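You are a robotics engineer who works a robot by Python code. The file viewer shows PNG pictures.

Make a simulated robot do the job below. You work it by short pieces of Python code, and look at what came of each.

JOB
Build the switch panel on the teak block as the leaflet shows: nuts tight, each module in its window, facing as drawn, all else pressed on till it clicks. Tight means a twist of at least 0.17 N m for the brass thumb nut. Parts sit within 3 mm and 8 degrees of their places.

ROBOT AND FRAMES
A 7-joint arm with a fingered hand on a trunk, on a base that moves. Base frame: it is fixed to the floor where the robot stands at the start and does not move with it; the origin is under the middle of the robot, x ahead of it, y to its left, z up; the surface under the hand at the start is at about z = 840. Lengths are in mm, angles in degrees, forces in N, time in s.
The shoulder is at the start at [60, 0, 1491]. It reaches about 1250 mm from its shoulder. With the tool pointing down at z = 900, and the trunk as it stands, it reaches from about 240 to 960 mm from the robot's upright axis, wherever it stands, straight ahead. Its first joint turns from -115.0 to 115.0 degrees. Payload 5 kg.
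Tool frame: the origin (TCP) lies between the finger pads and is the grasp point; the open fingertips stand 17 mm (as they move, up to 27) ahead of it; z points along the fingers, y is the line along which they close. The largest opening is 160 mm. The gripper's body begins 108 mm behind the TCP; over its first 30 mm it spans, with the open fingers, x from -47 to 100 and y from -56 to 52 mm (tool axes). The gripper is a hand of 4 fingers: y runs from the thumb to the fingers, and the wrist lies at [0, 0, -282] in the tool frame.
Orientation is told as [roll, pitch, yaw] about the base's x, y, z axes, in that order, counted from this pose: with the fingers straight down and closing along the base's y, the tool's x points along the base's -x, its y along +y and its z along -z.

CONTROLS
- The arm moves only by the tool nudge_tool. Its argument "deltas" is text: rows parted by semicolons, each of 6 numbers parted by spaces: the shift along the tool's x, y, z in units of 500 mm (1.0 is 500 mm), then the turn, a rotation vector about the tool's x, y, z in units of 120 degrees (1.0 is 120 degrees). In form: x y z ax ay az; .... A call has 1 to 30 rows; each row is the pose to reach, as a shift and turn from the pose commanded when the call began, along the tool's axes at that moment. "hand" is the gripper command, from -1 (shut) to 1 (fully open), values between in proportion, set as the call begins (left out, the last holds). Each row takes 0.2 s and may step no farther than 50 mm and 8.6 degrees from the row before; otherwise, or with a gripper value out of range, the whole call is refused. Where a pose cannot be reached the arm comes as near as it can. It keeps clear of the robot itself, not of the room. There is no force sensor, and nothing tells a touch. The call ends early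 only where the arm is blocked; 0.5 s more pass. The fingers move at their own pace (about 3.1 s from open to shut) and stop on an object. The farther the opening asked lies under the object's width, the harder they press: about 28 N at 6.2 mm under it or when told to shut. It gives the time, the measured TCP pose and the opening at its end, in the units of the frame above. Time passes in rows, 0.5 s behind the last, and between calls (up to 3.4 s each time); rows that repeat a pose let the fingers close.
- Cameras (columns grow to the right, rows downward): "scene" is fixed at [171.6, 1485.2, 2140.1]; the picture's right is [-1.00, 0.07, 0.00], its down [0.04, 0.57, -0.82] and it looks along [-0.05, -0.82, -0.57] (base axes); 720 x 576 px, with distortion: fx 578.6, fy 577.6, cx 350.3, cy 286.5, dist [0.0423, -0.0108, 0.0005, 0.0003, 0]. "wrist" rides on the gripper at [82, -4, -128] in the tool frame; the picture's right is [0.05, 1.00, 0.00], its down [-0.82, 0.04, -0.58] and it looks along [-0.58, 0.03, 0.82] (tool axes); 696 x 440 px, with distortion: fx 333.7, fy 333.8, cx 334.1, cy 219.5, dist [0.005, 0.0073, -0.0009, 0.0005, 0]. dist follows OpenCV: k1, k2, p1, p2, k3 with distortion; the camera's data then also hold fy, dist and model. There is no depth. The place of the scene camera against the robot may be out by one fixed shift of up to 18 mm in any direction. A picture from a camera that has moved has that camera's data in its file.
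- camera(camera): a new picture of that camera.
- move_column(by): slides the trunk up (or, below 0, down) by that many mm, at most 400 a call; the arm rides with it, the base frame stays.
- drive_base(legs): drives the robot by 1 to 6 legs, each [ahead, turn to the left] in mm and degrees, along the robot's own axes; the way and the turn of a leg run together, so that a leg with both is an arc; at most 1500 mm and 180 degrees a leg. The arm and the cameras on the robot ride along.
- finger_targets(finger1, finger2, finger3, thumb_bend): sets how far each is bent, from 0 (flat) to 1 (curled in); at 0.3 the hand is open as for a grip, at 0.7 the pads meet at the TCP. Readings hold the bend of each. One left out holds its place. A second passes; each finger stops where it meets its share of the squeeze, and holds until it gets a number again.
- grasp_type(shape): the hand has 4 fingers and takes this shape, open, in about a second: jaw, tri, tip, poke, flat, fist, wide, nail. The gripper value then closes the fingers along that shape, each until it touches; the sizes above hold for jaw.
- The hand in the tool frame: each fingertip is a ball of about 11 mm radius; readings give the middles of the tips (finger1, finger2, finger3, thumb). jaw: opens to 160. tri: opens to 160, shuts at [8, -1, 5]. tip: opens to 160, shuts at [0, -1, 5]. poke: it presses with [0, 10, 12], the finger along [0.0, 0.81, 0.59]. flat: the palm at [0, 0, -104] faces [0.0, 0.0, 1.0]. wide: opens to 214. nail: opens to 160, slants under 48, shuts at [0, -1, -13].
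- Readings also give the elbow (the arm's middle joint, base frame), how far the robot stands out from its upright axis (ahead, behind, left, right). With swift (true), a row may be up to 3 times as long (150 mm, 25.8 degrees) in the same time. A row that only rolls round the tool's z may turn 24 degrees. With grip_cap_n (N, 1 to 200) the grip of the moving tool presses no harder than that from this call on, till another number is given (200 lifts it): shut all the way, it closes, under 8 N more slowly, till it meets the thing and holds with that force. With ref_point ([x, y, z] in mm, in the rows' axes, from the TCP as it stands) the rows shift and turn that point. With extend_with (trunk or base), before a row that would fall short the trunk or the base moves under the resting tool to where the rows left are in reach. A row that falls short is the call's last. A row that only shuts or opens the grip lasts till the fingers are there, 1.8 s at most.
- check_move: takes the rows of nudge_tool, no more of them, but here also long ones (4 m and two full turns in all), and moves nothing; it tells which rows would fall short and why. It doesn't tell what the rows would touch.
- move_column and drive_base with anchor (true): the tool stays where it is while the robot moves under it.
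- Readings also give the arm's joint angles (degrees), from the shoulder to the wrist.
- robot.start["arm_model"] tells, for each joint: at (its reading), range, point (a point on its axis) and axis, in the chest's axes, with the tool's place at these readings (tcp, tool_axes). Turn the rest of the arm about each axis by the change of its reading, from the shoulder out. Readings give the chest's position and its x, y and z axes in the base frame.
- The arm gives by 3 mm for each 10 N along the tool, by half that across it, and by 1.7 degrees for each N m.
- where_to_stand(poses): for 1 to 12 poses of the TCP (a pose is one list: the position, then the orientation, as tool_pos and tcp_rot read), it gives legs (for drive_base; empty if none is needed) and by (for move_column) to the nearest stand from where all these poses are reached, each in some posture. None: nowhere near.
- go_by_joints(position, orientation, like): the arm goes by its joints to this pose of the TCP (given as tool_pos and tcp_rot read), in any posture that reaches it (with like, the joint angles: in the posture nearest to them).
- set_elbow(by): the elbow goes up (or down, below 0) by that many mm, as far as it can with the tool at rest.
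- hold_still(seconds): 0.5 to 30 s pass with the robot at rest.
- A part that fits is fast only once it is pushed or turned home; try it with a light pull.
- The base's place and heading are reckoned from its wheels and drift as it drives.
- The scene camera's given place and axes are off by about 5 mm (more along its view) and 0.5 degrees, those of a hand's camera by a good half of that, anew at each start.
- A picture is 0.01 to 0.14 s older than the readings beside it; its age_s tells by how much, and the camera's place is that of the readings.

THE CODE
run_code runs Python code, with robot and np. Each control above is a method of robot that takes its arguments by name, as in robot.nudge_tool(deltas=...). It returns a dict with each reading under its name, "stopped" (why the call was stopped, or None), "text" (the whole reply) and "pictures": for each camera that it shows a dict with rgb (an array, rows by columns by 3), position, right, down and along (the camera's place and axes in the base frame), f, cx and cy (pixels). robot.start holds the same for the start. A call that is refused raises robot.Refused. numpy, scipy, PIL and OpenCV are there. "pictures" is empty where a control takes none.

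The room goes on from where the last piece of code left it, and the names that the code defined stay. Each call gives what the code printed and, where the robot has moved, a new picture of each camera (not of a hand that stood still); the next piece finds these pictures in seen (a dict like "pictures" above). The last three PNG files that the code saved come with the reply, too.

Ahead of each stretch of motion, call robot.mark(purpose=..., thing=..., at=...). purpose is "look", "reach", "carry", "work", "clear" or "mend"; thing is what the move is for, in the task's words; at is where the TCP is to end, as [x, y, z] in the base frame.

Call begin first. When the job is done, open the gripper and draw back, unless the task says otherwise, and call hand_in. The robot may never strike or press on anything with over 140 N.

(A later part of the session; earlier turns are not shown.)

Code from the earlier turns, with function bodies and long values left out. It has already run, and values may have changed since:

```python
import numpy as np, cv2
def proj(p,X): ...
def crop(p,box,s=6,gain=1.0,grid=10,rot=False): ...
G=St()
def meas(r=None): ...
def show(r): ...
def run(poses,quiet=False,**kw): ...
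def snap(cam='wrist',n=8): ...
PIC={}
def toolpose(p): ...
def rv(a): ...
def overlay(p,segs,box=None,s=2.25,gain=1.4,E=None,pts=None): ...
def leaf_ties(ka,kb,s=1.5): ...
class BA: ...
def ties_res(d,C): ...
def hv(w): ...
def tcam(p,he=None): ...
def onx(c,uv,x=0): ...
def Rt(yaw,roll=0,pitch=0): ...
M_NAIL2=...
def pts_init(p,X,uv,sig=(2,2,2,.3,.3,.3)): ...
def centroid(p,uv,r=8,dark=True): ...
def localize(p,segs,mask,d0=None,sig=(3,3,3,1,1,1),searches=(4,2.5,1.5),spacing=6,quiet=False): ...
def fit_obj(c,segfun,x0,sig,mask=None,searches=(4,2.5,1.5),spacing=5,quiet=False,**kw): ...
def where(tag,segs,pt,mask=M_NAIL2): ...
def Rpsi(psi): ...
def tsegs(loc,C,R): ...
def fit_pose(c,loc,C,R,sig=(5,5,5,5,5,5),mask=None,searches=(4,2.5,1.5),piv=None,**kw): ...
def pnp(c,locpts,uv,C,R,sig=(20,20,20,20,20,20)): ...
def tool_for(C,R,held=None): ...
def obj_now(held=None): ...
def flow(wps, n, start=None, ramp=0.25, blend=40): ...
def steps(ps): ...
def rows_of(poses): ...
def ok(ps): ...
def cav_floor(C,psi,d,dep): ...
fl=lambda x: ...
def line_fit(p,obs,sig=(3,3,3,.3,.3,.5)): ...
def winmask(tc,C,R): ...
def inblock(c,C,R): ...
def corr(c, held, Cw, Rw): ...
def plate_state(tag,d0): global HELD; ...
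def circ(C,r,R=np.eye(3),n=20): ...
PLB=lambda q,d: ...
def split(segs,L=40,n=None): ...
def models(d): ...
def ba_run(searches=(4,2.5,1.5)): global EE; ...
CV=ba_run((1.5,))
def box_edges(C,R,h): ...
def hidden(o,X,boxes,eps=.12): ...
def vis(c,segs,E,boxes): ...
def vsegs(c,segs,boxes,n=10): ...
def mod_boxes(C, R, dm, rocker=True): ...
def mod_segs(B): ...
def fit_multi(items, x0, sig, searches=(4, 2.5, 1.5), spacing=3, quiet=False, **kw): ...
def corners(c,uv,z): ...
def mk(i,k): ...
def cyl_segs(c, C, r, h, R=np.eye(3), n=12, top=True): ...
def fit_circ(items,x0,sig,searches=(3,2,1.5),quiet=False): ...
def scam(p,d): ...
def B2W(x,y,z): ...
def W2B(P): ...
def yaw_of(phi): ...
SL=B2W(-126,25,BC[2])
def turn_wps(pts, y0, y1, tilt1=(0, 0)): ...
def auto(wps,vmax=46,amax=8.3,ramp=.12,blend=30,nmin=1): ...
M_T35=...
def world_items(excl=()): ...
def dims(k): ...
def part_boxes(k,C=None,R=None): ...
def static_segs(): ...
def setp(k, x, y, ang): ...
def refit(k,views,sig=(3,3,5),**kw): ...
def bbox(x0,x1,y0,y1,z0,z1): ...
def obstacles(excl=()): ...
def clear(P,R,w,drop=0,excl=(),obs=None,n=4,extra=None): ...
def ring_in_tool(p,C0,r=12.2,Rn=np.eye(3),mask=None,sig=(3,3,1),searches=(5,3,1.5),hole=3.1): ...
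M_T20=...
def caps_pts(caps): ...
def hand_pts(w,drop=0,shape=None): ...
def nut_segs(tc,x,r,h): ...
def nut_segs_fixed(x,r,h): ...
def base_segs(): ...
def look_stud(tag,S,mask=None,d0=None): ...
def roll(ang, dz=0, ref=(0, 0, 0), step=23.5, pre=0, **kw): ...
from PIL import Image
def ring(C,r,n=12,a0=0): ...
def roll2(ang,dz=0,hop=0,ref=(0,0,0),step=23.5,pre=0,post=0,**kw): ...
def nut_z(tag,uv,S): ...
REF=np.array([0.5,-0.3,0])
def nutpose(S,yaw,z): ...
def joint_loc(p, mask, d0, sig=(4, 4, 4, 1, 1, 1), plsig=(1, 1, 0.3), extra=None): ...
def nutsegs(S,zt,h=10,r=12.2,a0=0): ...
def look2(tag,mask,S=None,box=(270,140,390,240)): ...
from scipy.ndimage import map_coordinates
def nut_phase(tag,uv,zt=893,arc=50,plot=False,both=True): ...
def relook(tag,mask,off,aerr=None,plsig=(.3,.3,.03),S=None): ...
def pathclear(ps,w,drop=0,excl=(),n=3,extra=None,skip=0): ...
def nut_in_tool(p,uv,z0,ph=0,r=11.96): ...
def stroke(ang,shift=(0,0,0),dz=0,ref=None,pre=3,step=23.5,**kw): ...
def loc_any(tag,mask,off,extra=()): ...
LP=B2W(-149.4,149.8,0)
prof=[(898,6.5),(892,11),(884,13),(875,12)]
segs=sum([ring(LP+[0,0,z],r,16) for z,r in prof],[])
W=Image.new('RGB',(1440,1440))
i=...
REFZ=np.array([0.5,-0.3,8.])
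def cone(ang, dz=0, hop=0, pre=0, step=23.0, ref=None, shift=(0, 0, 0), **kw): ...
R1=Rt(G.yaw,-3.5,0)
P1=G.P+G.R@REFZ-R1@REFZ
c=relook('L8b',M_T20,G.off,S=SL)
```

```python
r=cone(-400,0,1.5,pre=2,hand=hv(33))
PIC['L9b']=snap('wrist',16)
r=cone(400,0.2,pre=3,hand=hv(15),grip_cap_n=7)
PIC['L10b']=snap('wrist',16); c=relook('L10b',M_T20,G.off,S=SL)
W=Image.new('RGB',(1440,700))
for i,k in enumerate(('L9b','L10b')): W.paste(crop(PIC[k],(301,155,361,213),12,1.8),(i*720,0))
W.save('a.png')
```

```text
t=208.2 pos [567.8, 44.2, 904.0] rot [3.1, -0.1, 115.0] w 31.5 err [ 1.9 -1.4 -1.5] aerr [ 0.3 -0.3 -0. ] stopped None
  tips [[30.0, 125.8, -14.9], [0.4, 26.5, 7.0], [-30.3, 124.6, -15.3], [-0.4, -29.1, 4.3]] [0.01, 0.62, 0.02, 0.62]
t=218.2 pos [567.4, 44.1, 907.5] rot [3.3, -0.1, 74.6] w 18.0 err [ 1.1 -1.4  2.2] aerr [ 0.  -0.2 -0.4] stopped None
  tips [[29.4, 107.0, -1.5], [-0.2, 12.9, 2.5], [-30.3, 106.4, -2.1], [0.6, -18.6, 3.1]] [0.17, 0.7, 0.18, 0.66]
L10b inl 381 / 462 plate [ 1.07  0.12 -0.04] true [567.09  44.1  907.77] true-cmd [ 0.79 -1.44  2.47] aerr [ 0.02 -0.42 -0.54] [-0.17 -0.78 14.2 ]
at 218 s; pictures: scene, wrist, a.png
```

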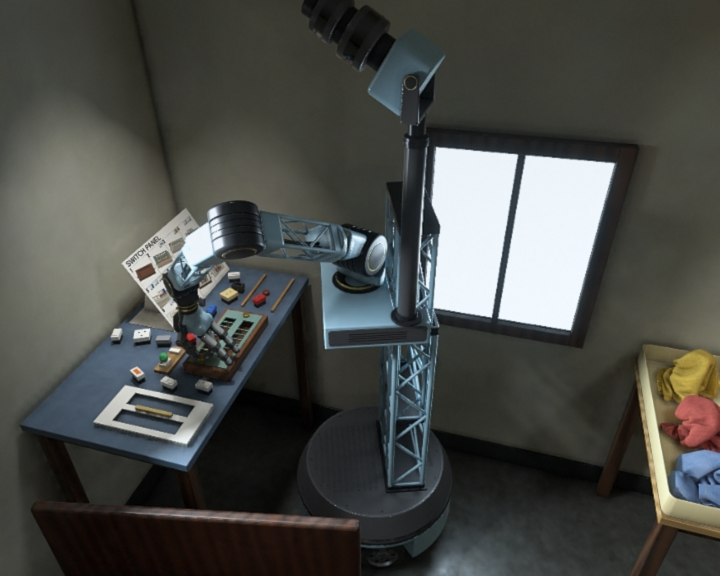

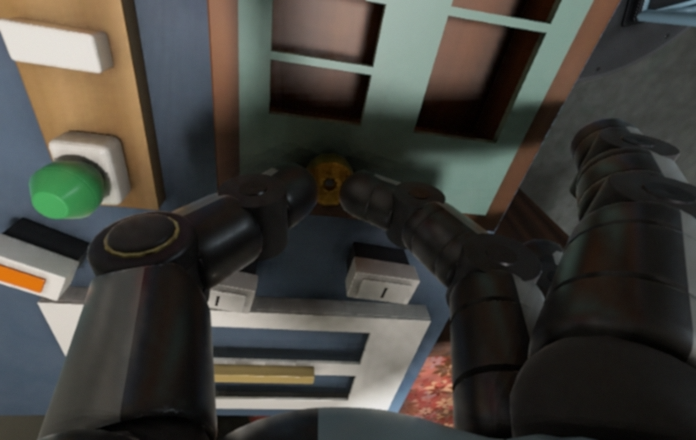

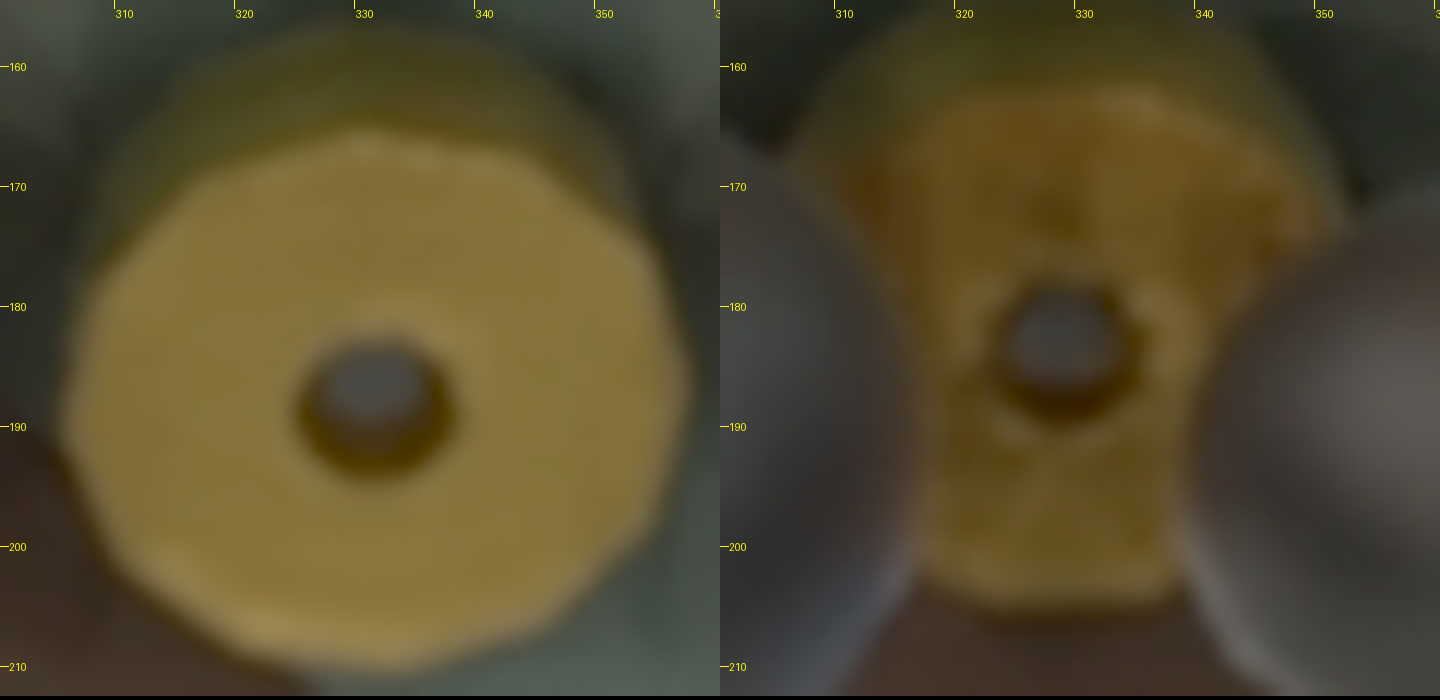

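```python
import matplotlib
matplotlib.use('Agg')
import matplotlib.pyplot as plt
def prof(tag,uv):
    im=PIC[tag]['rgbf']; vs=np.arange(-10,10.01,.1); out=np.zeros((len(vs),3))
    for du in(-1,0,1):
        for ch in range(3): out[:,ch]+=map_coordinates(im[...,ch],[uv[1]+vs,uv[0]+du+0*vs],order=3)/3
    return vs,out
L=[('R8',(327.7,189.7)),('R11',(330.2,189.2)),('R10',(331.1,187.9)),('R13',(327.8,186.6)),('R15',(329.1,185)),('L6b',(332.7,186.8)),('L7b',(331.3,188.1)),('L8b',(329.6,187.6)),('L9b',(331.8,188.5)),('L10b',(329,183.8))]
W=Image.new('RGB',(1500,600))
for i,(k,uv) in enumerate(L):
    u,v=int(round(uv[0])),int(round(uv[1])); im=PIC[k]['rgbf'][v-10:v+10,u-10:u+10]; im=np.clip(im/im[...,0].max()*230,0,255).astype(np.uint8)
    W.paste(crop(im,(0,0,20,20),15,1.5,grid=0),((i%5)*300,(i//5)*300))
    vs,o=prof(k,uv); ye=o[:,0]-o[:,2]; lum=o[:,0]
    # grey blob centre from blue channel; hole's far edge from red channel
    b=np.clip(o[:,2]-np.median(o[np.abs(vs)>8,2]),0,None); b=b*(b>.5*b.max()); cb=(b*vs).sum()/b.sum()
    g=np.gradient(lum); m=vs>2; far=vs[m][np.argmax(g[m])]; gb=np.gradient(o[:,2]); m=vs>cb; low=vs[m][np.argmin(gb[m])]
    print(k,'blob %.1f low %.1f far %.1f gap %.1f'%(cb,low,far,far-low))
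W.save('a.png')
```

```text
Traceback (most recent call last):
  File "code115", line 1, in <module>
    import matplotlib
ModuleNotFoundError: No module named 'matplotlib'
at 218 s; pictures: none, as the robot has not moved
```

```python
def prof(tag,uv):
    im=PIC[tag]['rgbf']; vs=np.arange(-10,10.01,.1); out=np.zeros((len(vs),3))
    for du in(-1,0,1):
        for ch in range(3): out[:,ch]+=map_coordinates(im[...,ch],[uv[1]+vs,uv[0]+du+0*vs],order=3)/3
    return vs,out
def holes(L):
    W=Image.new('RGB',(1500,600))
    for i,(k,uv) in enumerate(L):
        u,v=int(round(uv[0])),int(round(uv[1])); im=PIC[k]['rgbf'][v-10:v+10,u-10:u+10]; im=np.clip(im/im[...,0].max()*230,0,255).astype(np.uint8)
        W.paste(crop(im,(0,0,20,20),15,1.5,grid=0),((i%5)*300,(i//5)*300))
        vs,o=prof(k,uv); lum=o[:,0]
        b=np.clip(o[:,2]-np.median(o[np.abs(vs)>8,2]),0,None); b=b*(b>.5*b.max()); cb=(b*vs).sum()/b.sum()
        g=np.gradient(lum); m=vs>2; far=vs[m][np.argmax(g[m])]; gb=np.gradient(o[:,2]); m=vs>cb; low=vs[m][np.argmin(gb[m])]
        print(k,'blob %.1f low %.1f far %.1f gap %.1f'%(cb,low,far,far-low))
    W.save('a.png')
HL=[('R8',(327.7,189.7)),('R11',(330.2,189.2)),('R10',(331.1,187.9)),('R13',(327.8,186.6)),('R15',(329.1,185)),('L6b',(332.7,186.8)),('L7b',(331.3,188.1)),('L8b',(329.6,187.6)),('L9b',(331.8,188.5)),('L10b',(329,183.8))]
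holes(HL)
print([ (round(r['clock'],1),r['joint angles']) for P,R,r in G.log[-5:]])
```

```text
R8 blob -6.9 low -5.5 far 6.6 gap 12.1
R11 blob -3.2 low 1.6 far 6.3 gap 4.7
R10 blob -2.9 low -0.1 far 7.0 gap 7.1
R13 blob -0.5 low 3.2 far 6.5 gap 3.3
R15 blob -0.3 low 3.7 far 6.3 gap 2.6
L6b blob -7.5 low -6.0 far 6.0 gap 12.0
L7b blob -4.1 low -0.2 far 6.0 gap 6.2
L8b blob -1.2 low 8.3 far 6.0 gap -2.3
L9b blob -5.9 low 0.9 far 6.2 gap 5.3
L10b blob -0.9 low 2.4 far 6.4 gap 4.0
[(199.0, [-11.4, 37.1, -7.3, 126.2, 16.0, 17.1, -46.3]), (199.7, [-7.0, 36.3, -3.3, 128.2, 17.3, 12.8, -49.2]), (202.5, [-50.1, 56.9, -56.7, 123.8, 71.3, 49.3, 140.3]), (208.2, [18.6, 42.0, 28.9, 123.8, -45.1, 28.8, -159.1]), (218.2, [-50.6, 57.1, -57.4, 123.9, 71.7, 49.8, 139.7])]
at 218 s; pictures: a.png
```

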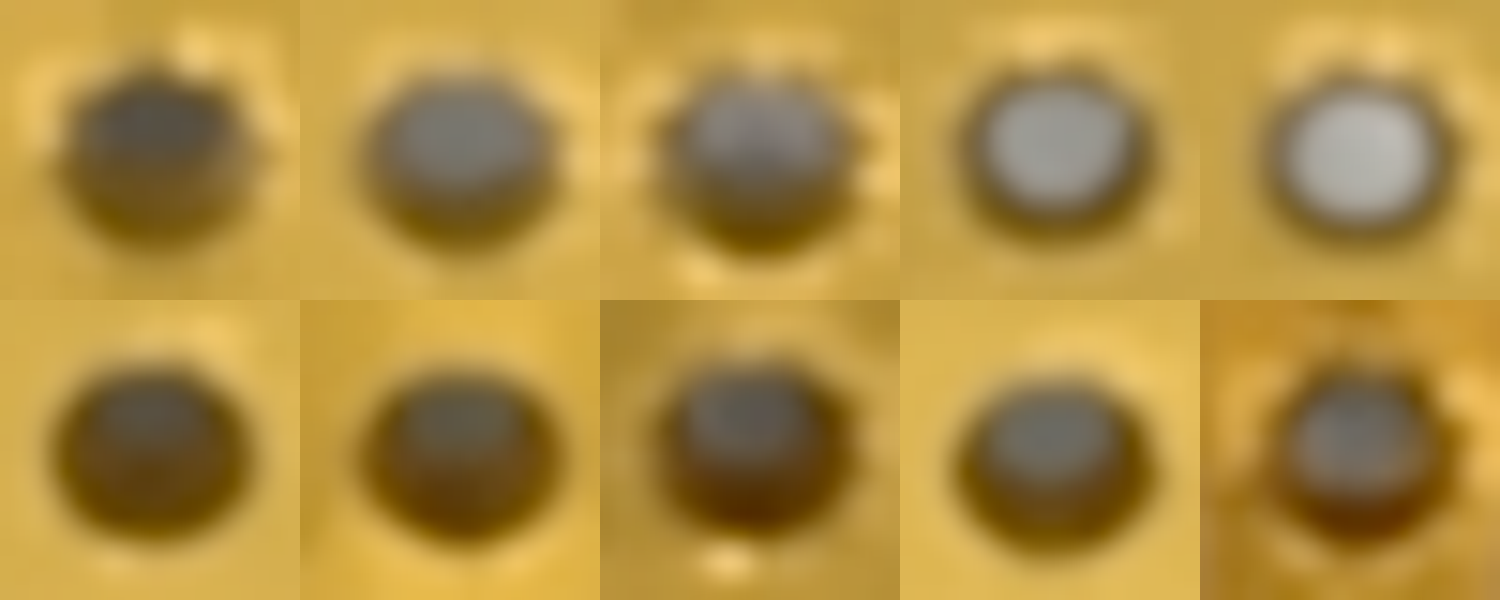

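```python
r=cone(-385,0,1.5,pre=2,hand=hv(33))
PIC['L11b']=snap('wrist',8)
r=cone(375,0,pre=3,hand=hv(15),grip_cap_n=6)
PIC['L12b']=snap('wrist',16); c=relook('L12b',M_T20,G.off+[0,0,2],S=SL)
W=Image.new('RGB',(1440,700))
for i,k in enumerate(('L11b','L12b')): W.paste(crop(PIC[k],(301,155,361,213),12,1.8),(i*720,0))
W.save('a.png')
```

```text
t=223.4 pos [567.7, 44.8, 904.5] rot [3.0, -0.1, 100.3] w 32.7 err [ 1.6 -0.8 -0.8] aerr [ 0.2 -0.5  0.3] stopped None
  tips [[29.9, 124.8, -15.5], [-0.3, 26.7, 5.9], [-29.7, 123.3, -14.7], [-0.2, -28.2, 3.9]] [0.01, 0.62, 0.02, 0.62]
t=228.7 pos [567.2, 45.4, 907.3] rot [3.0, -0.1, 84.0] w 15.9 err [ 1.  -0.2  2. ] aerr [ 0.1 -0.5 -1. ] stopped None
  tips [[30.1, 103.1, -0.1], [-0.2, 15.9, 6.0], [-29.2, 103.7, -0.6], [0.0, -18.6, 3.3]] [0.2, 0.68, 0.2, 0.66]
L12b inl 427 / 474 plate [ 1.18 -0.13 -0.01] true [567.72  44.49 906.91] true-cmd [ 1.5 -1.1  1.6] aerr [ 0.07 -0.53 -1.07] [ 0.28 -0.16 13.37]
at 229 s; pictures: scene, wrist, a.png
```

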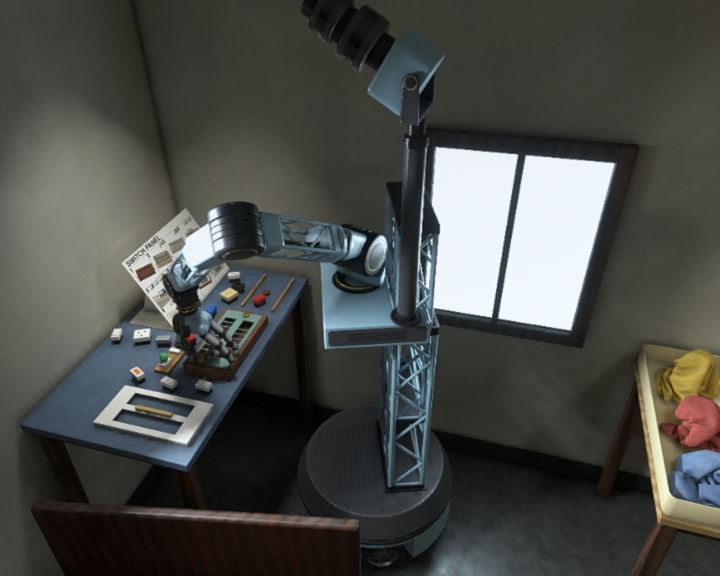

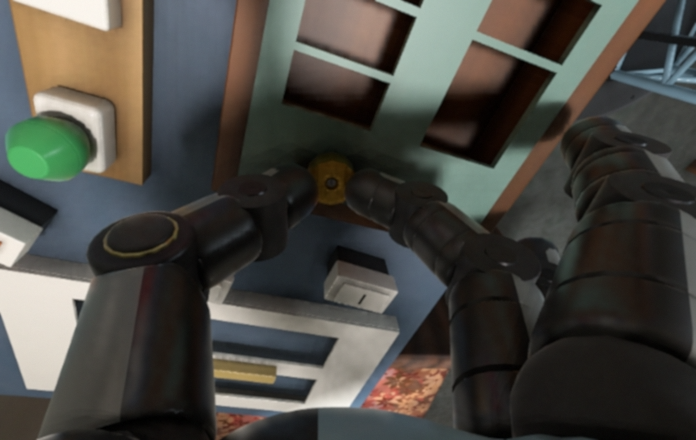

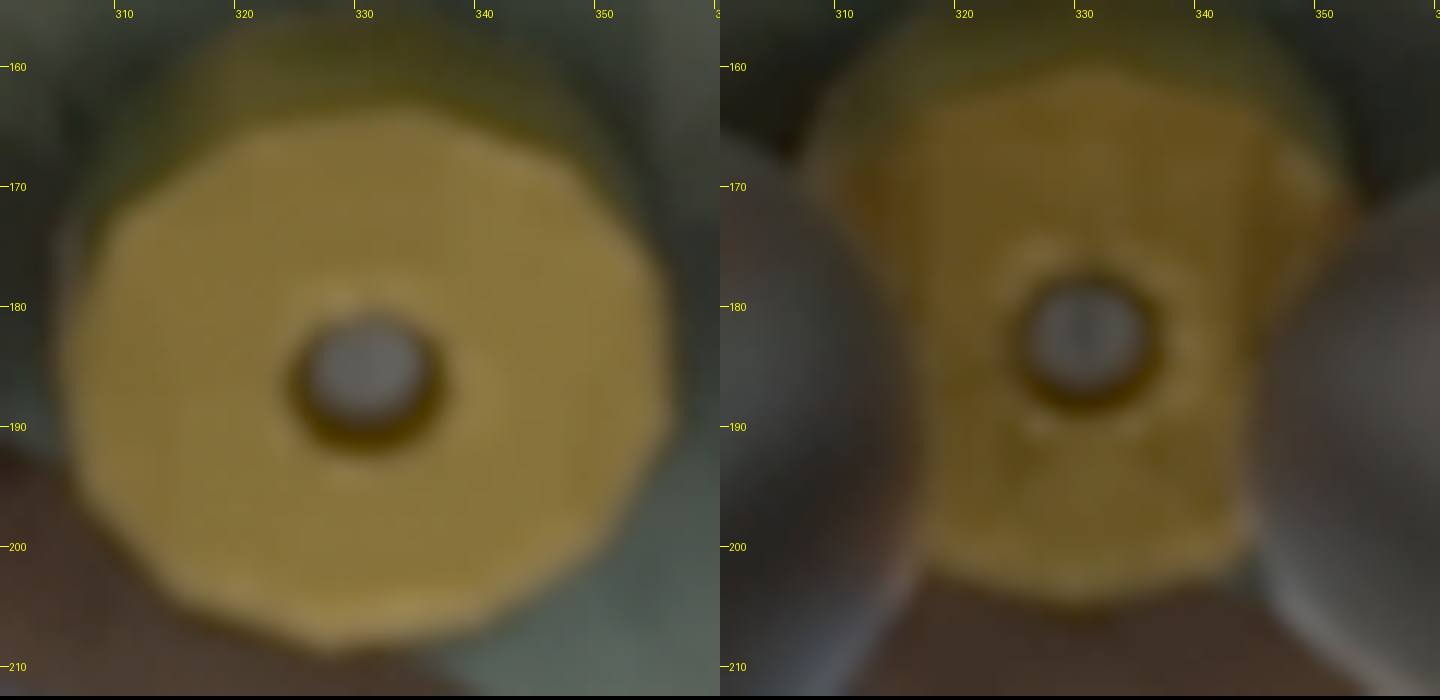

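```python
holes([('R13',(327.8,186.6)),('R15',(329.1,185)),('L11b',(331,186.4)),('L12b',(331,183))])
r=cone(-140,0,1.5,pre=2,hand=hv(33))
PIC['L13b']=snap('wrist',16); c=relook('L13b',M_T35,G.off,S=SL)
crop(PIC['L13b'],(280,145,380,225),10,1.8).save('b.png')
```

```text
R13 blob -0.5 low 3.2 far 6.5 gap 3.3
R15 blob -0.3 low 3.7 far 6.3 gap 2.6
L11b blob -1.4 low 2.2 far 6.2 gap 4.0
L12b blob -0.4 low 3.3 far 6.3 gap 3.0
t=232.2 pos [566.2, 45.4, 904.3] rot [3.7, -0.1, -134.9] w 33.5 err [ 0.7  0.5 -1. ] aerr [-0.2 -0.1  0.1] stopped None
  tips [[30.0, 124.9, -15.4], [0.2, 27.1, 5.8], [-30.1, 125.2, -14.4], [0.7, -28.2, 3.9]] [0.01, 0.62, 0.01, 0.62]
L13b inl 576 / 736 plate [ 2.03  0.03 -0.03] true [564.77  44.36 904.88] true-cmd [-0.73 -0.54 -0.43] aerr [-0.13 -0.2   0.06] [ 1.63  1.   11.42]
at 232 s; pictures: scene, wrist, a.png, b.png
```

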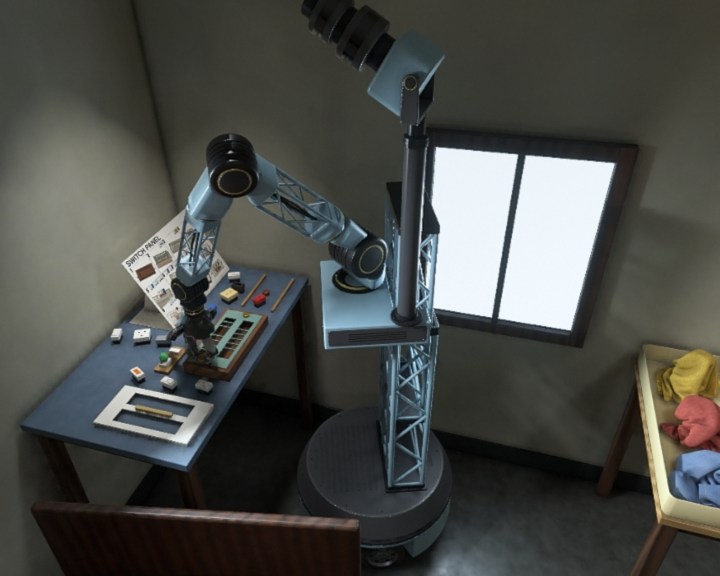

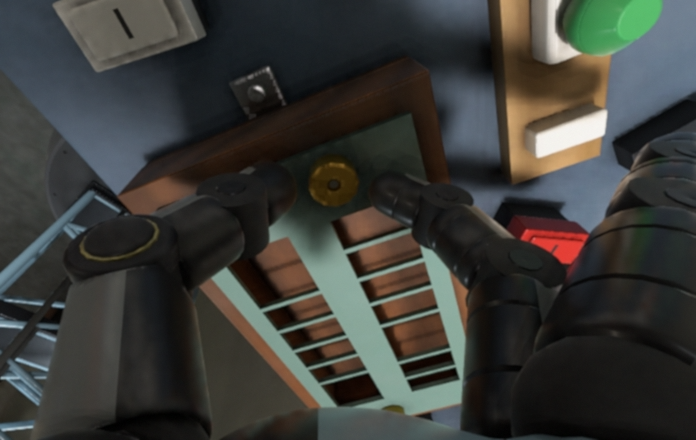

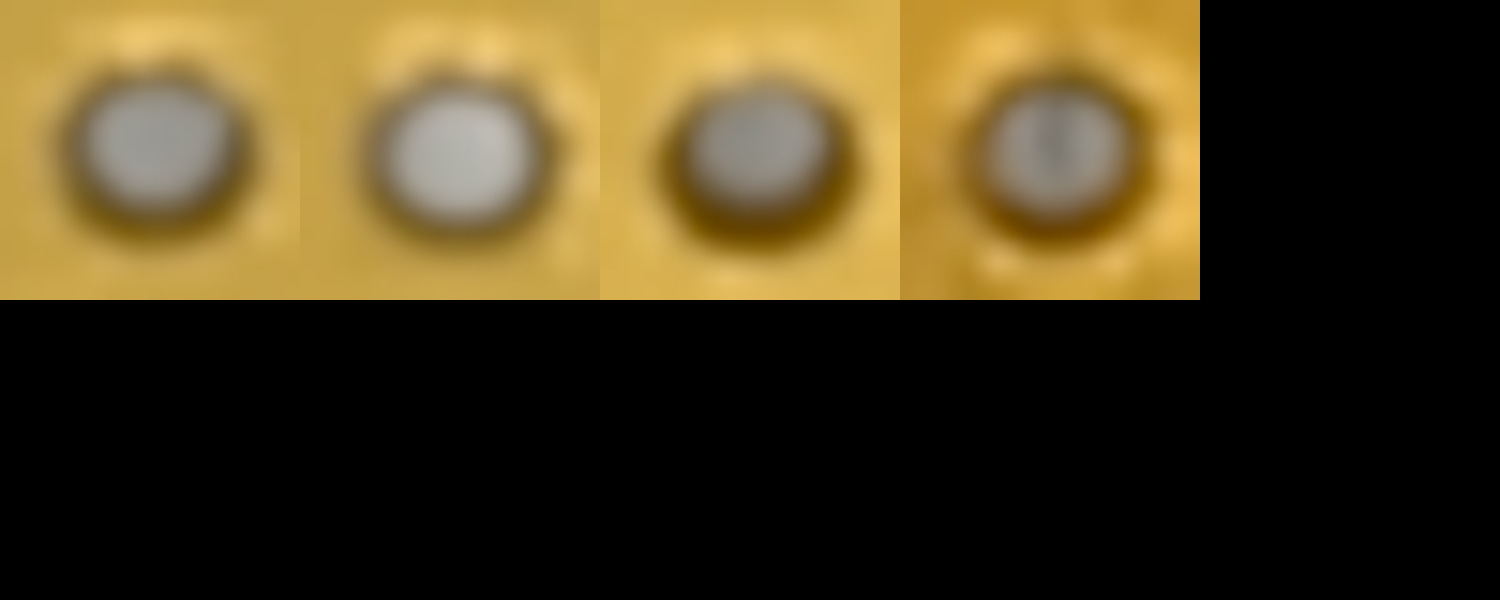

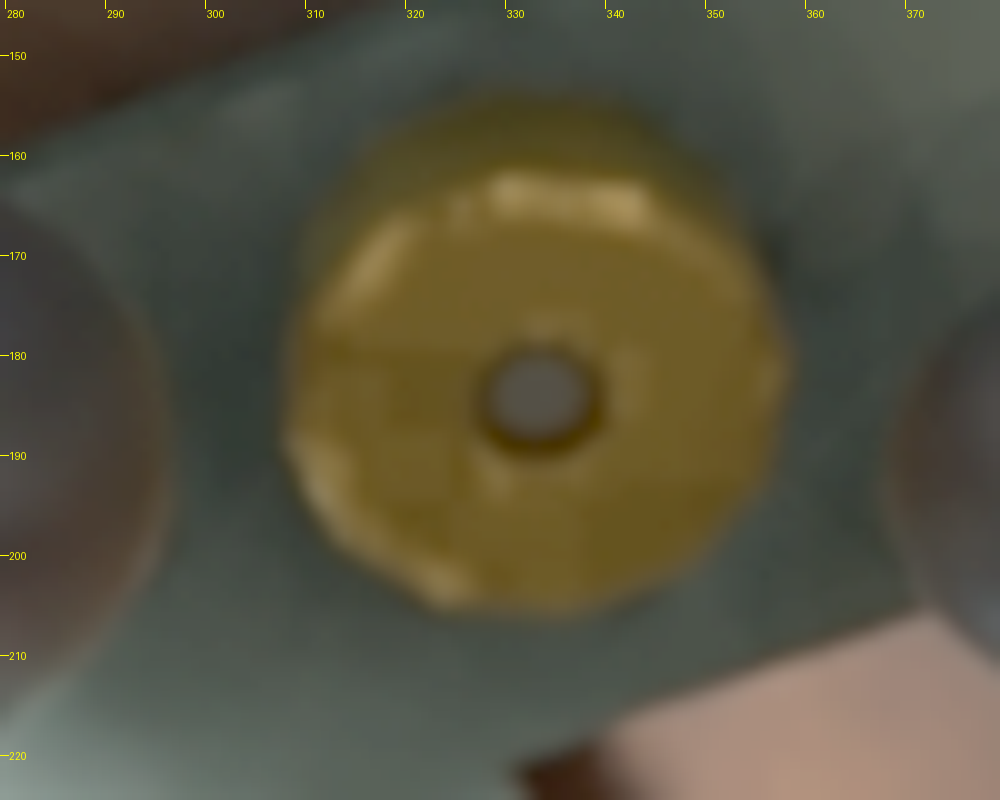

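```python
R1=Rt(G.yaw); P1=G.P+G.R@(REFZ+[1.0,1.5,0])-R1@REFZ-[0,0,1.2]
run([(P1,R1),(P1-[0,0,1],R1),(P1-[0,0,2.5],R1),(P1-[0,0,4],R1),(P1-[0,0,4.5],R1)],hand=-1,grip_cap_n=20); print(G.last['fingertips'])
PIC['L14b']=snap('wrist',12); c=relook('L14b',M_T20,[-.5,-.5,6],S=SL,plsig=(1,.3,.03))
W=Image.new('RGB',(1440,720))
W.paste(crop(PIC['L14b'],(294,142,366,214),10,2.0),(0,0)); W.save('a.png')
```

```text
t=233.6 pos [568.1, 44.4, 902.0] rot [-0.3, 0.1, -135.2] w 18.3 err [0.5 0.2 2.3] aerr [ 0.3  0.1 -0.2] stopped None
[[29.9, 118.7, -8.5], [0.2, 17.2, 6.1], [-30.5, 117.9, -8.9], [0.5, -20.4, 2.4]]
L14b inl 423 / 636 plate [-1.26  0.04 -0.04] true [566.96  43.18 902.2 ] true-cmd [-0.65 -1.01  2.5 ] aerr [ 0.   -0.11 -0.13] [ 0.91 -0.66  8.65]
at 234 s; pictures: scene, wrist, a.png
```

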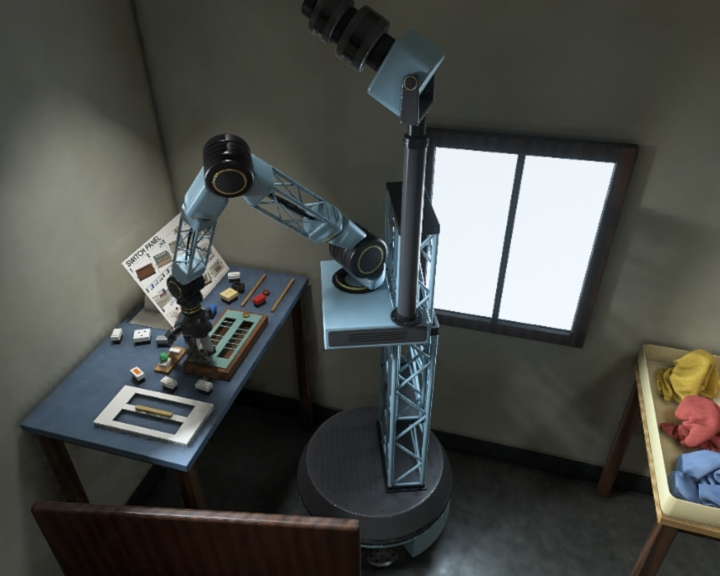

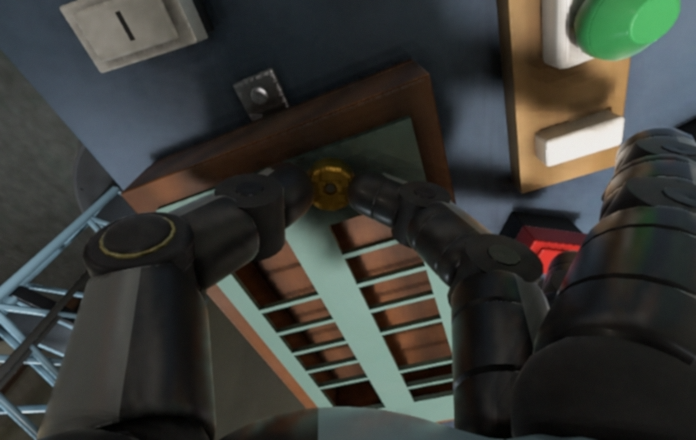

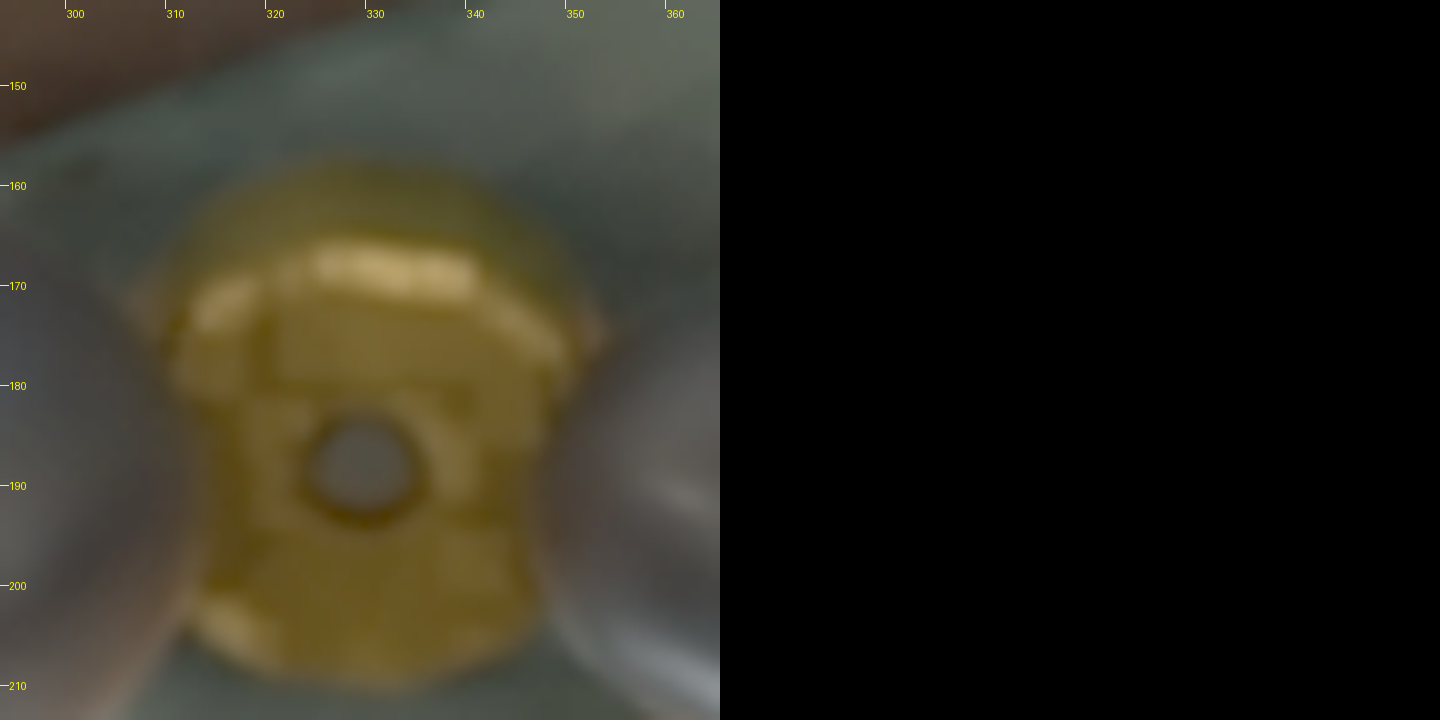

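```python
r=roll2(45,0,0,(0.7,-0.5,0),step=10)
PIC['L15b']=snap('wrist',12); c=relook('L15b',M_T20,[-.5,-.8,3],S=SL,plsig=(1,.3,.03))
W=Image.new('RGB',(1440,720))
for i,k in enumerate(('L14b','L15b')): W.paste(crop(PIC[k],(294,142,366,214),10,2.0),(i*720,0))
W.save('a.png')
```

```text
t=235.2 pos [567.7, 43.6, 901.5] rot [-0.1, 0.3, 179.9] w 18.7 err [ 0.6 -0.9  1.8] aerr [ 0.1 -0.3 -0.1] stopped None
  tips [[30.0, 94.8, 3.4], [-0.2, 17.1, 5.9], [-30.0, 100.5, 1.8], [0.4, -19.4, 3.5]] j [-37.6, 45.1, -38.6, 126.0, 61.5, 30.3, 40.4] [140.0, -330.0]
L15b inl 388 / 459 plate [ 1.11 -0.23  0.  ] true [566.86  43.88 901.68] true-cmd [-0.19 -0.66  1.98] aerr [ 0.12 -0.18 -0.13] [ 0.27 -0.39  8.13]
at 235 s; pictures: scene, wrist, a.png
```

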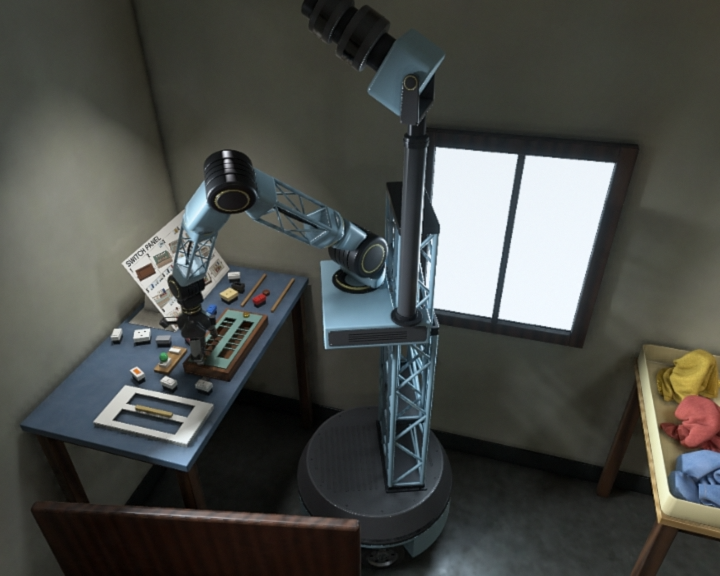

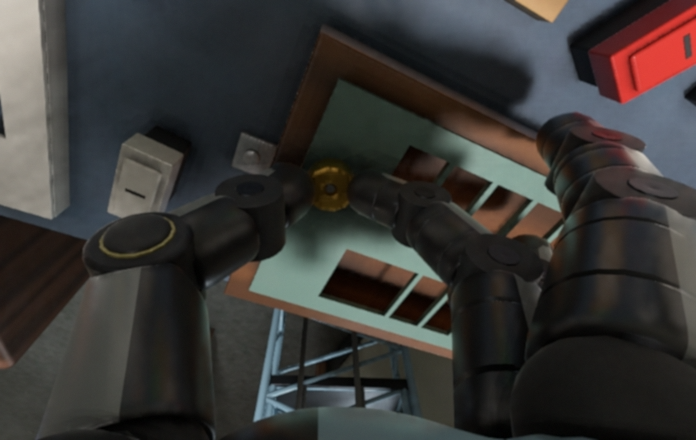

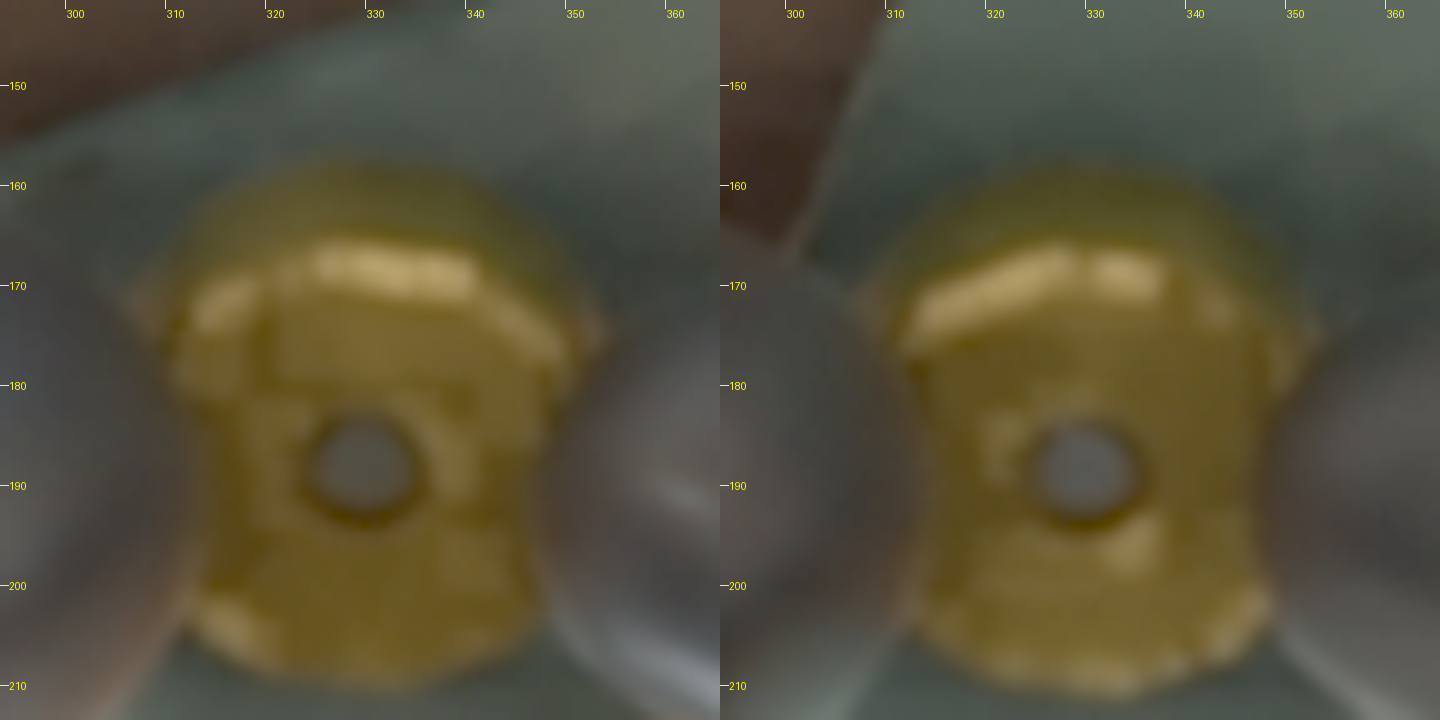

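```python
r=roll2(42,0,0,(0.5,-0.5,0),step=10)
PIC['L16b']=snap('wrist',12); c=relook('L16b',M_T20,[-.2,-.7,2],S=SL,plsig=(1,.3,.03))
W=Image.new('RGB',(1440,720))
for i,k in enumerate(('L15b','L16b')): W.paste(crop(PIC[k],(294,142,366,214),10,2.0),(i*720,0))
W.save('a.png')
```

```text
t=236.6 pos [566.6, 43.9, 902.2] rot [-0.2, 0.3, 137.9] w 18.7 err [-0.2 -1.1  2.5] aerr [-0.1 -0.4 -0.1] stopped None
  tips [[30.0, 94.8, 3.4], [-0.2, 17.1, 5.9], [-29.8, 100.6, 3.3], [0.4, -19.4, 3.5]] j [-43.2, 48.6, -45.5, 126.2, 68.1, 35.2, 77.6] [100.0, -360.0]
L16b inl 505 / 588 plate [1.63 0.18 0.05] true [566.76  43.48 901.89] true-cmd [-0.09 -1.53  2.2 ] aerr [ 0.13 -0.28  0.05] [-0.26 -0.83  8.35]
at 237 s; pictures: scene, wrist, a.png
```

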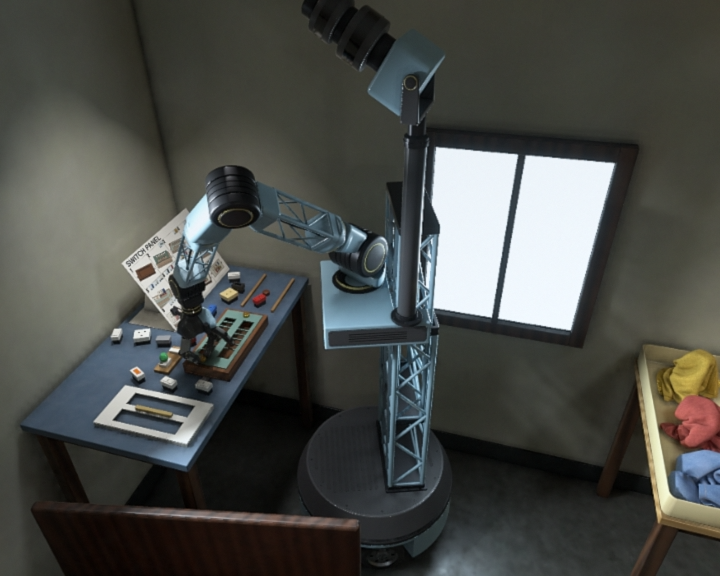

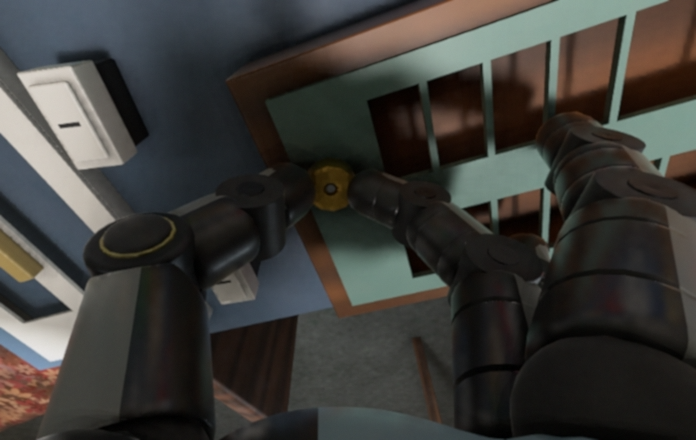

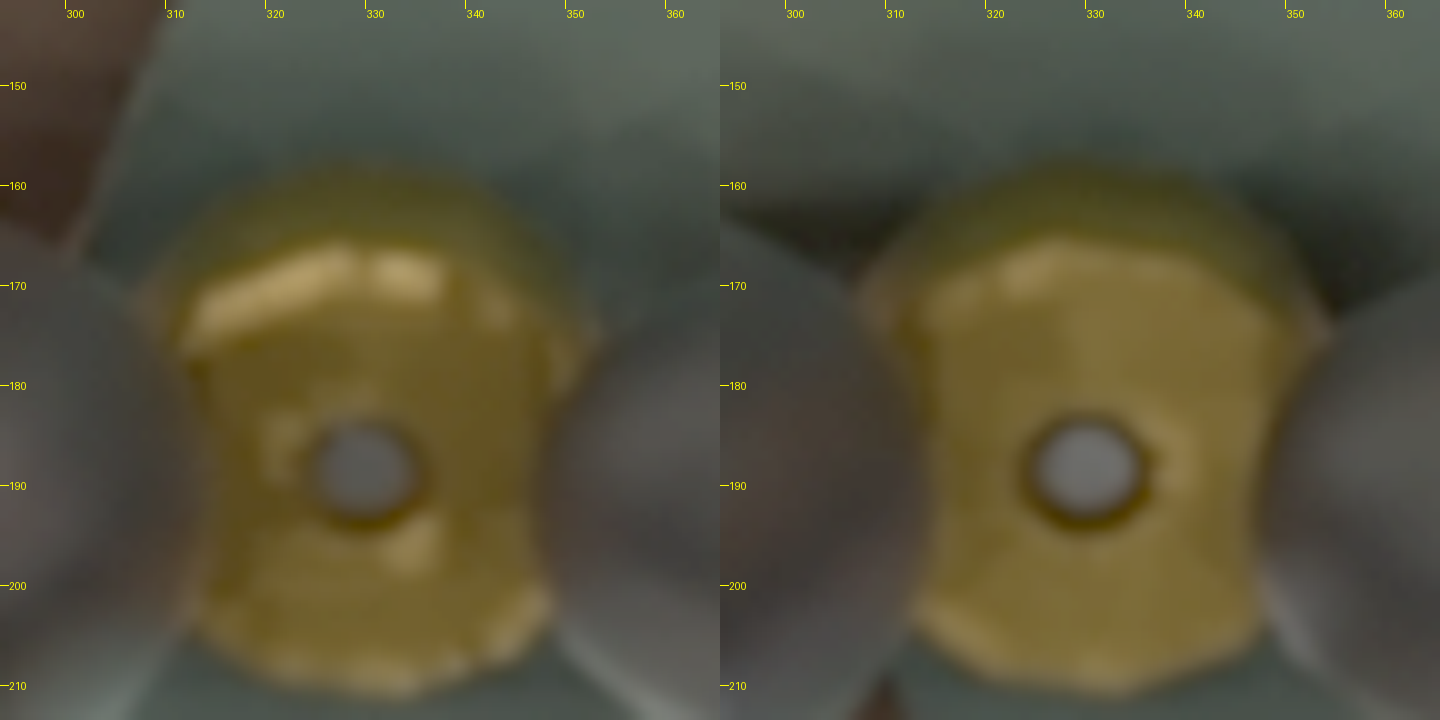

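```python
r=stroke(36,(0,0,-3),0,ref=(0.2,-0.6,0),pre=1,step=8)
PIC['L17b']=snap('wrist',12); c=relook('L17b',M_T20,[0,-1.3,0],S=SL,plsig=(1,.3,.03))
W=Image.new('RGB',(1440,720))
for i,k in enumerate(('L16b','L17b')): W.paste(crop(PIC[k],(294,142,366,214),10,2.0),(i*720,0))
W.save('a.png')
```

```text
t=238.4 pos [566.7, 43.9, 903.5] rot [-0.1, 0.1, 101.6] w 17.5 err [-0.1 -1.5  0.8] aerr [-0.1 -0.1 -0.4] stopped None
  tips [[29.5, 110.8, -3.5], [0.4, 17.8, 5.2], [-29.1, 112.3, -4.1], [0.0, -20.4, 2.7]] [0.14, 0.66, 0.14, 0.65]
L17b inl 495 / 565 plate [1.35 0.42 0.04] true [567.16  43.92 903.22] true-cmd [ 0.39 -1.46  0.53] aerr [ 0.18 -0.02 -0.46] [-0.33 -0.06  9.67]
at 238 s; pictures: scene, wrist, a.png
```

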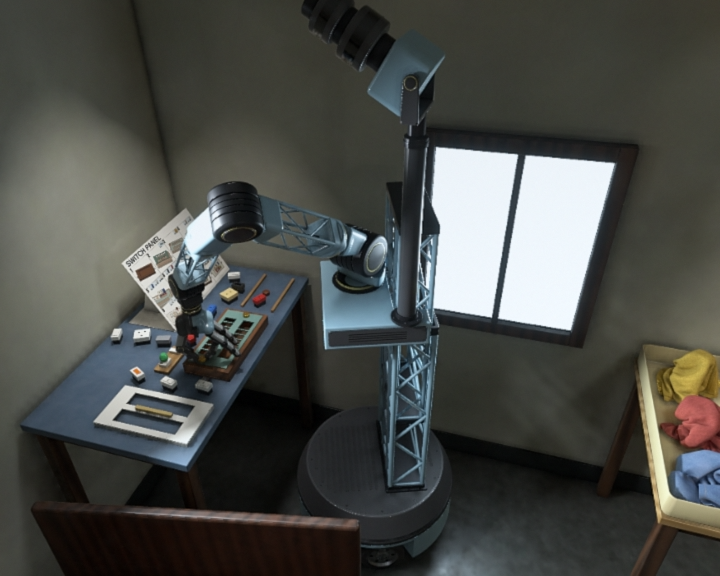

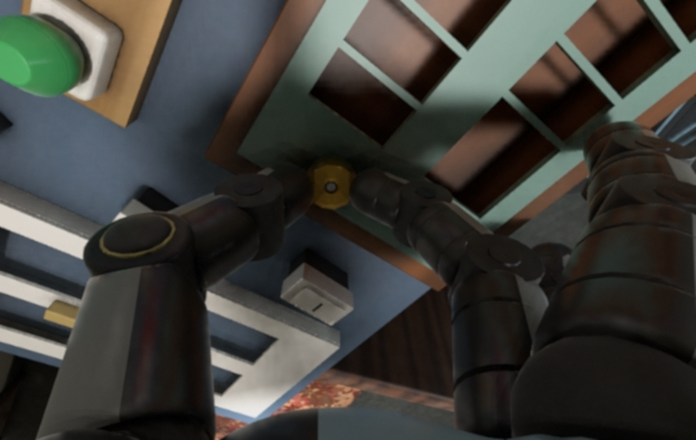

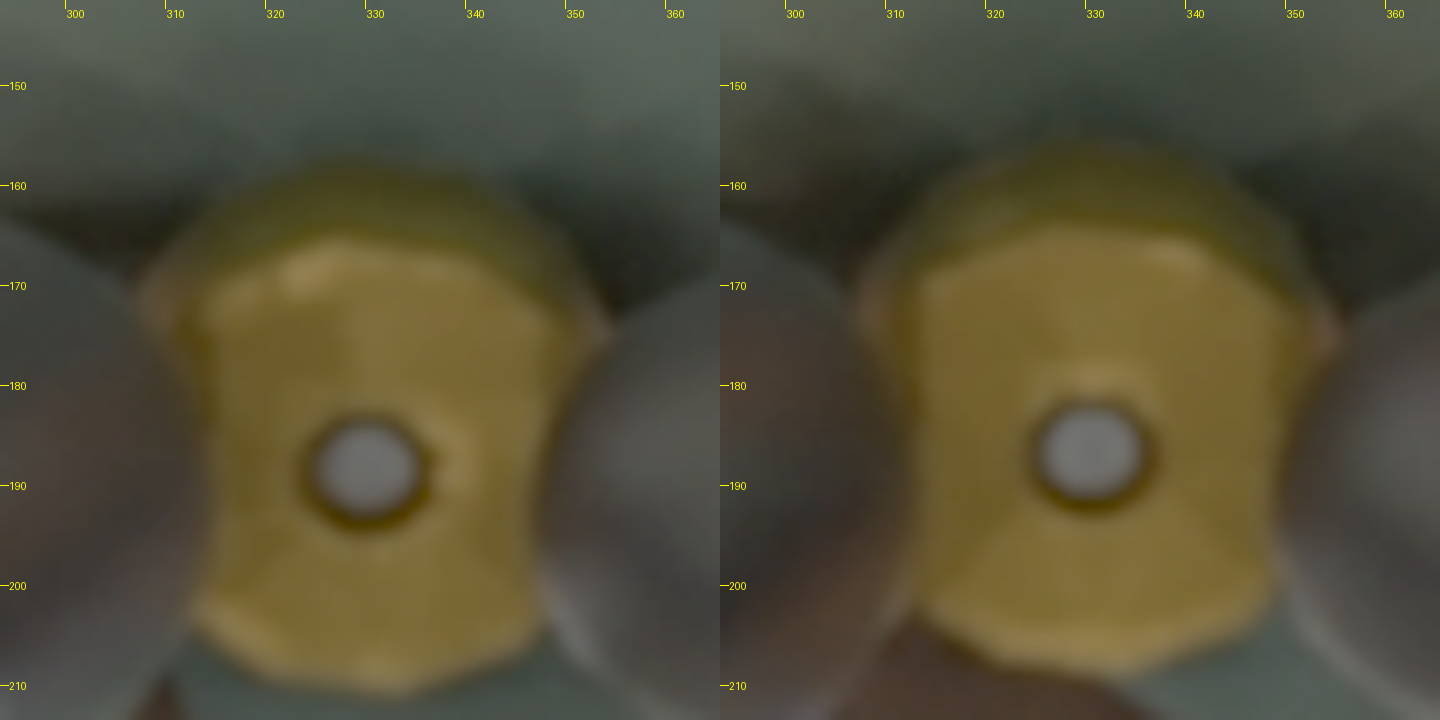

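```python
r=stroke(40,(0,0,4),0,ref=(0.2,-0.4,0),pre=2,step=9)
PIC['L18b']=snap('wrist',12); c=relook('L18b',M_T20,[0.5,-1.3,3],S=SL,plsig=(1,.3,.03))
W=Image.new('RGB',(1440,720))
for i,k in enumerate(('L17b','L18b')): W.paste(crop(PIC[k],(294,142,366,214),10,2.0),(i*720,0))
W.save('a.png'); print(r["joints allow a turn about the tool's z of"])
```

```text
t=240.4 pos [567.4, 44.8, 901.9] rot [-0.2, -0.2, 61.9] w 19.7 err [ 0.5 -0.8  3.2] aerr [ 0.1 -0.3 -0.1] stopped None
  tips [[30.4, 108.2, -2.6], [0.1, 18.3, 5.0], [-29.9, 107.9, -2.0], [0.2, -20.1, 3.4]] [0.15, 0.67, 0.16, 0.65]
L18b inl 414 / 442 plate [1.19 0.09 0.02] true [567.15  44.04 902.06] true-cmd [ 0.21 -1.6   3.37] aerr [ 0.14 -0.22 -0.06] [-0.19  0.13  8.52]
[20.0, -360.0]
at 240 s; pictures: scene, wrist, a.png
```

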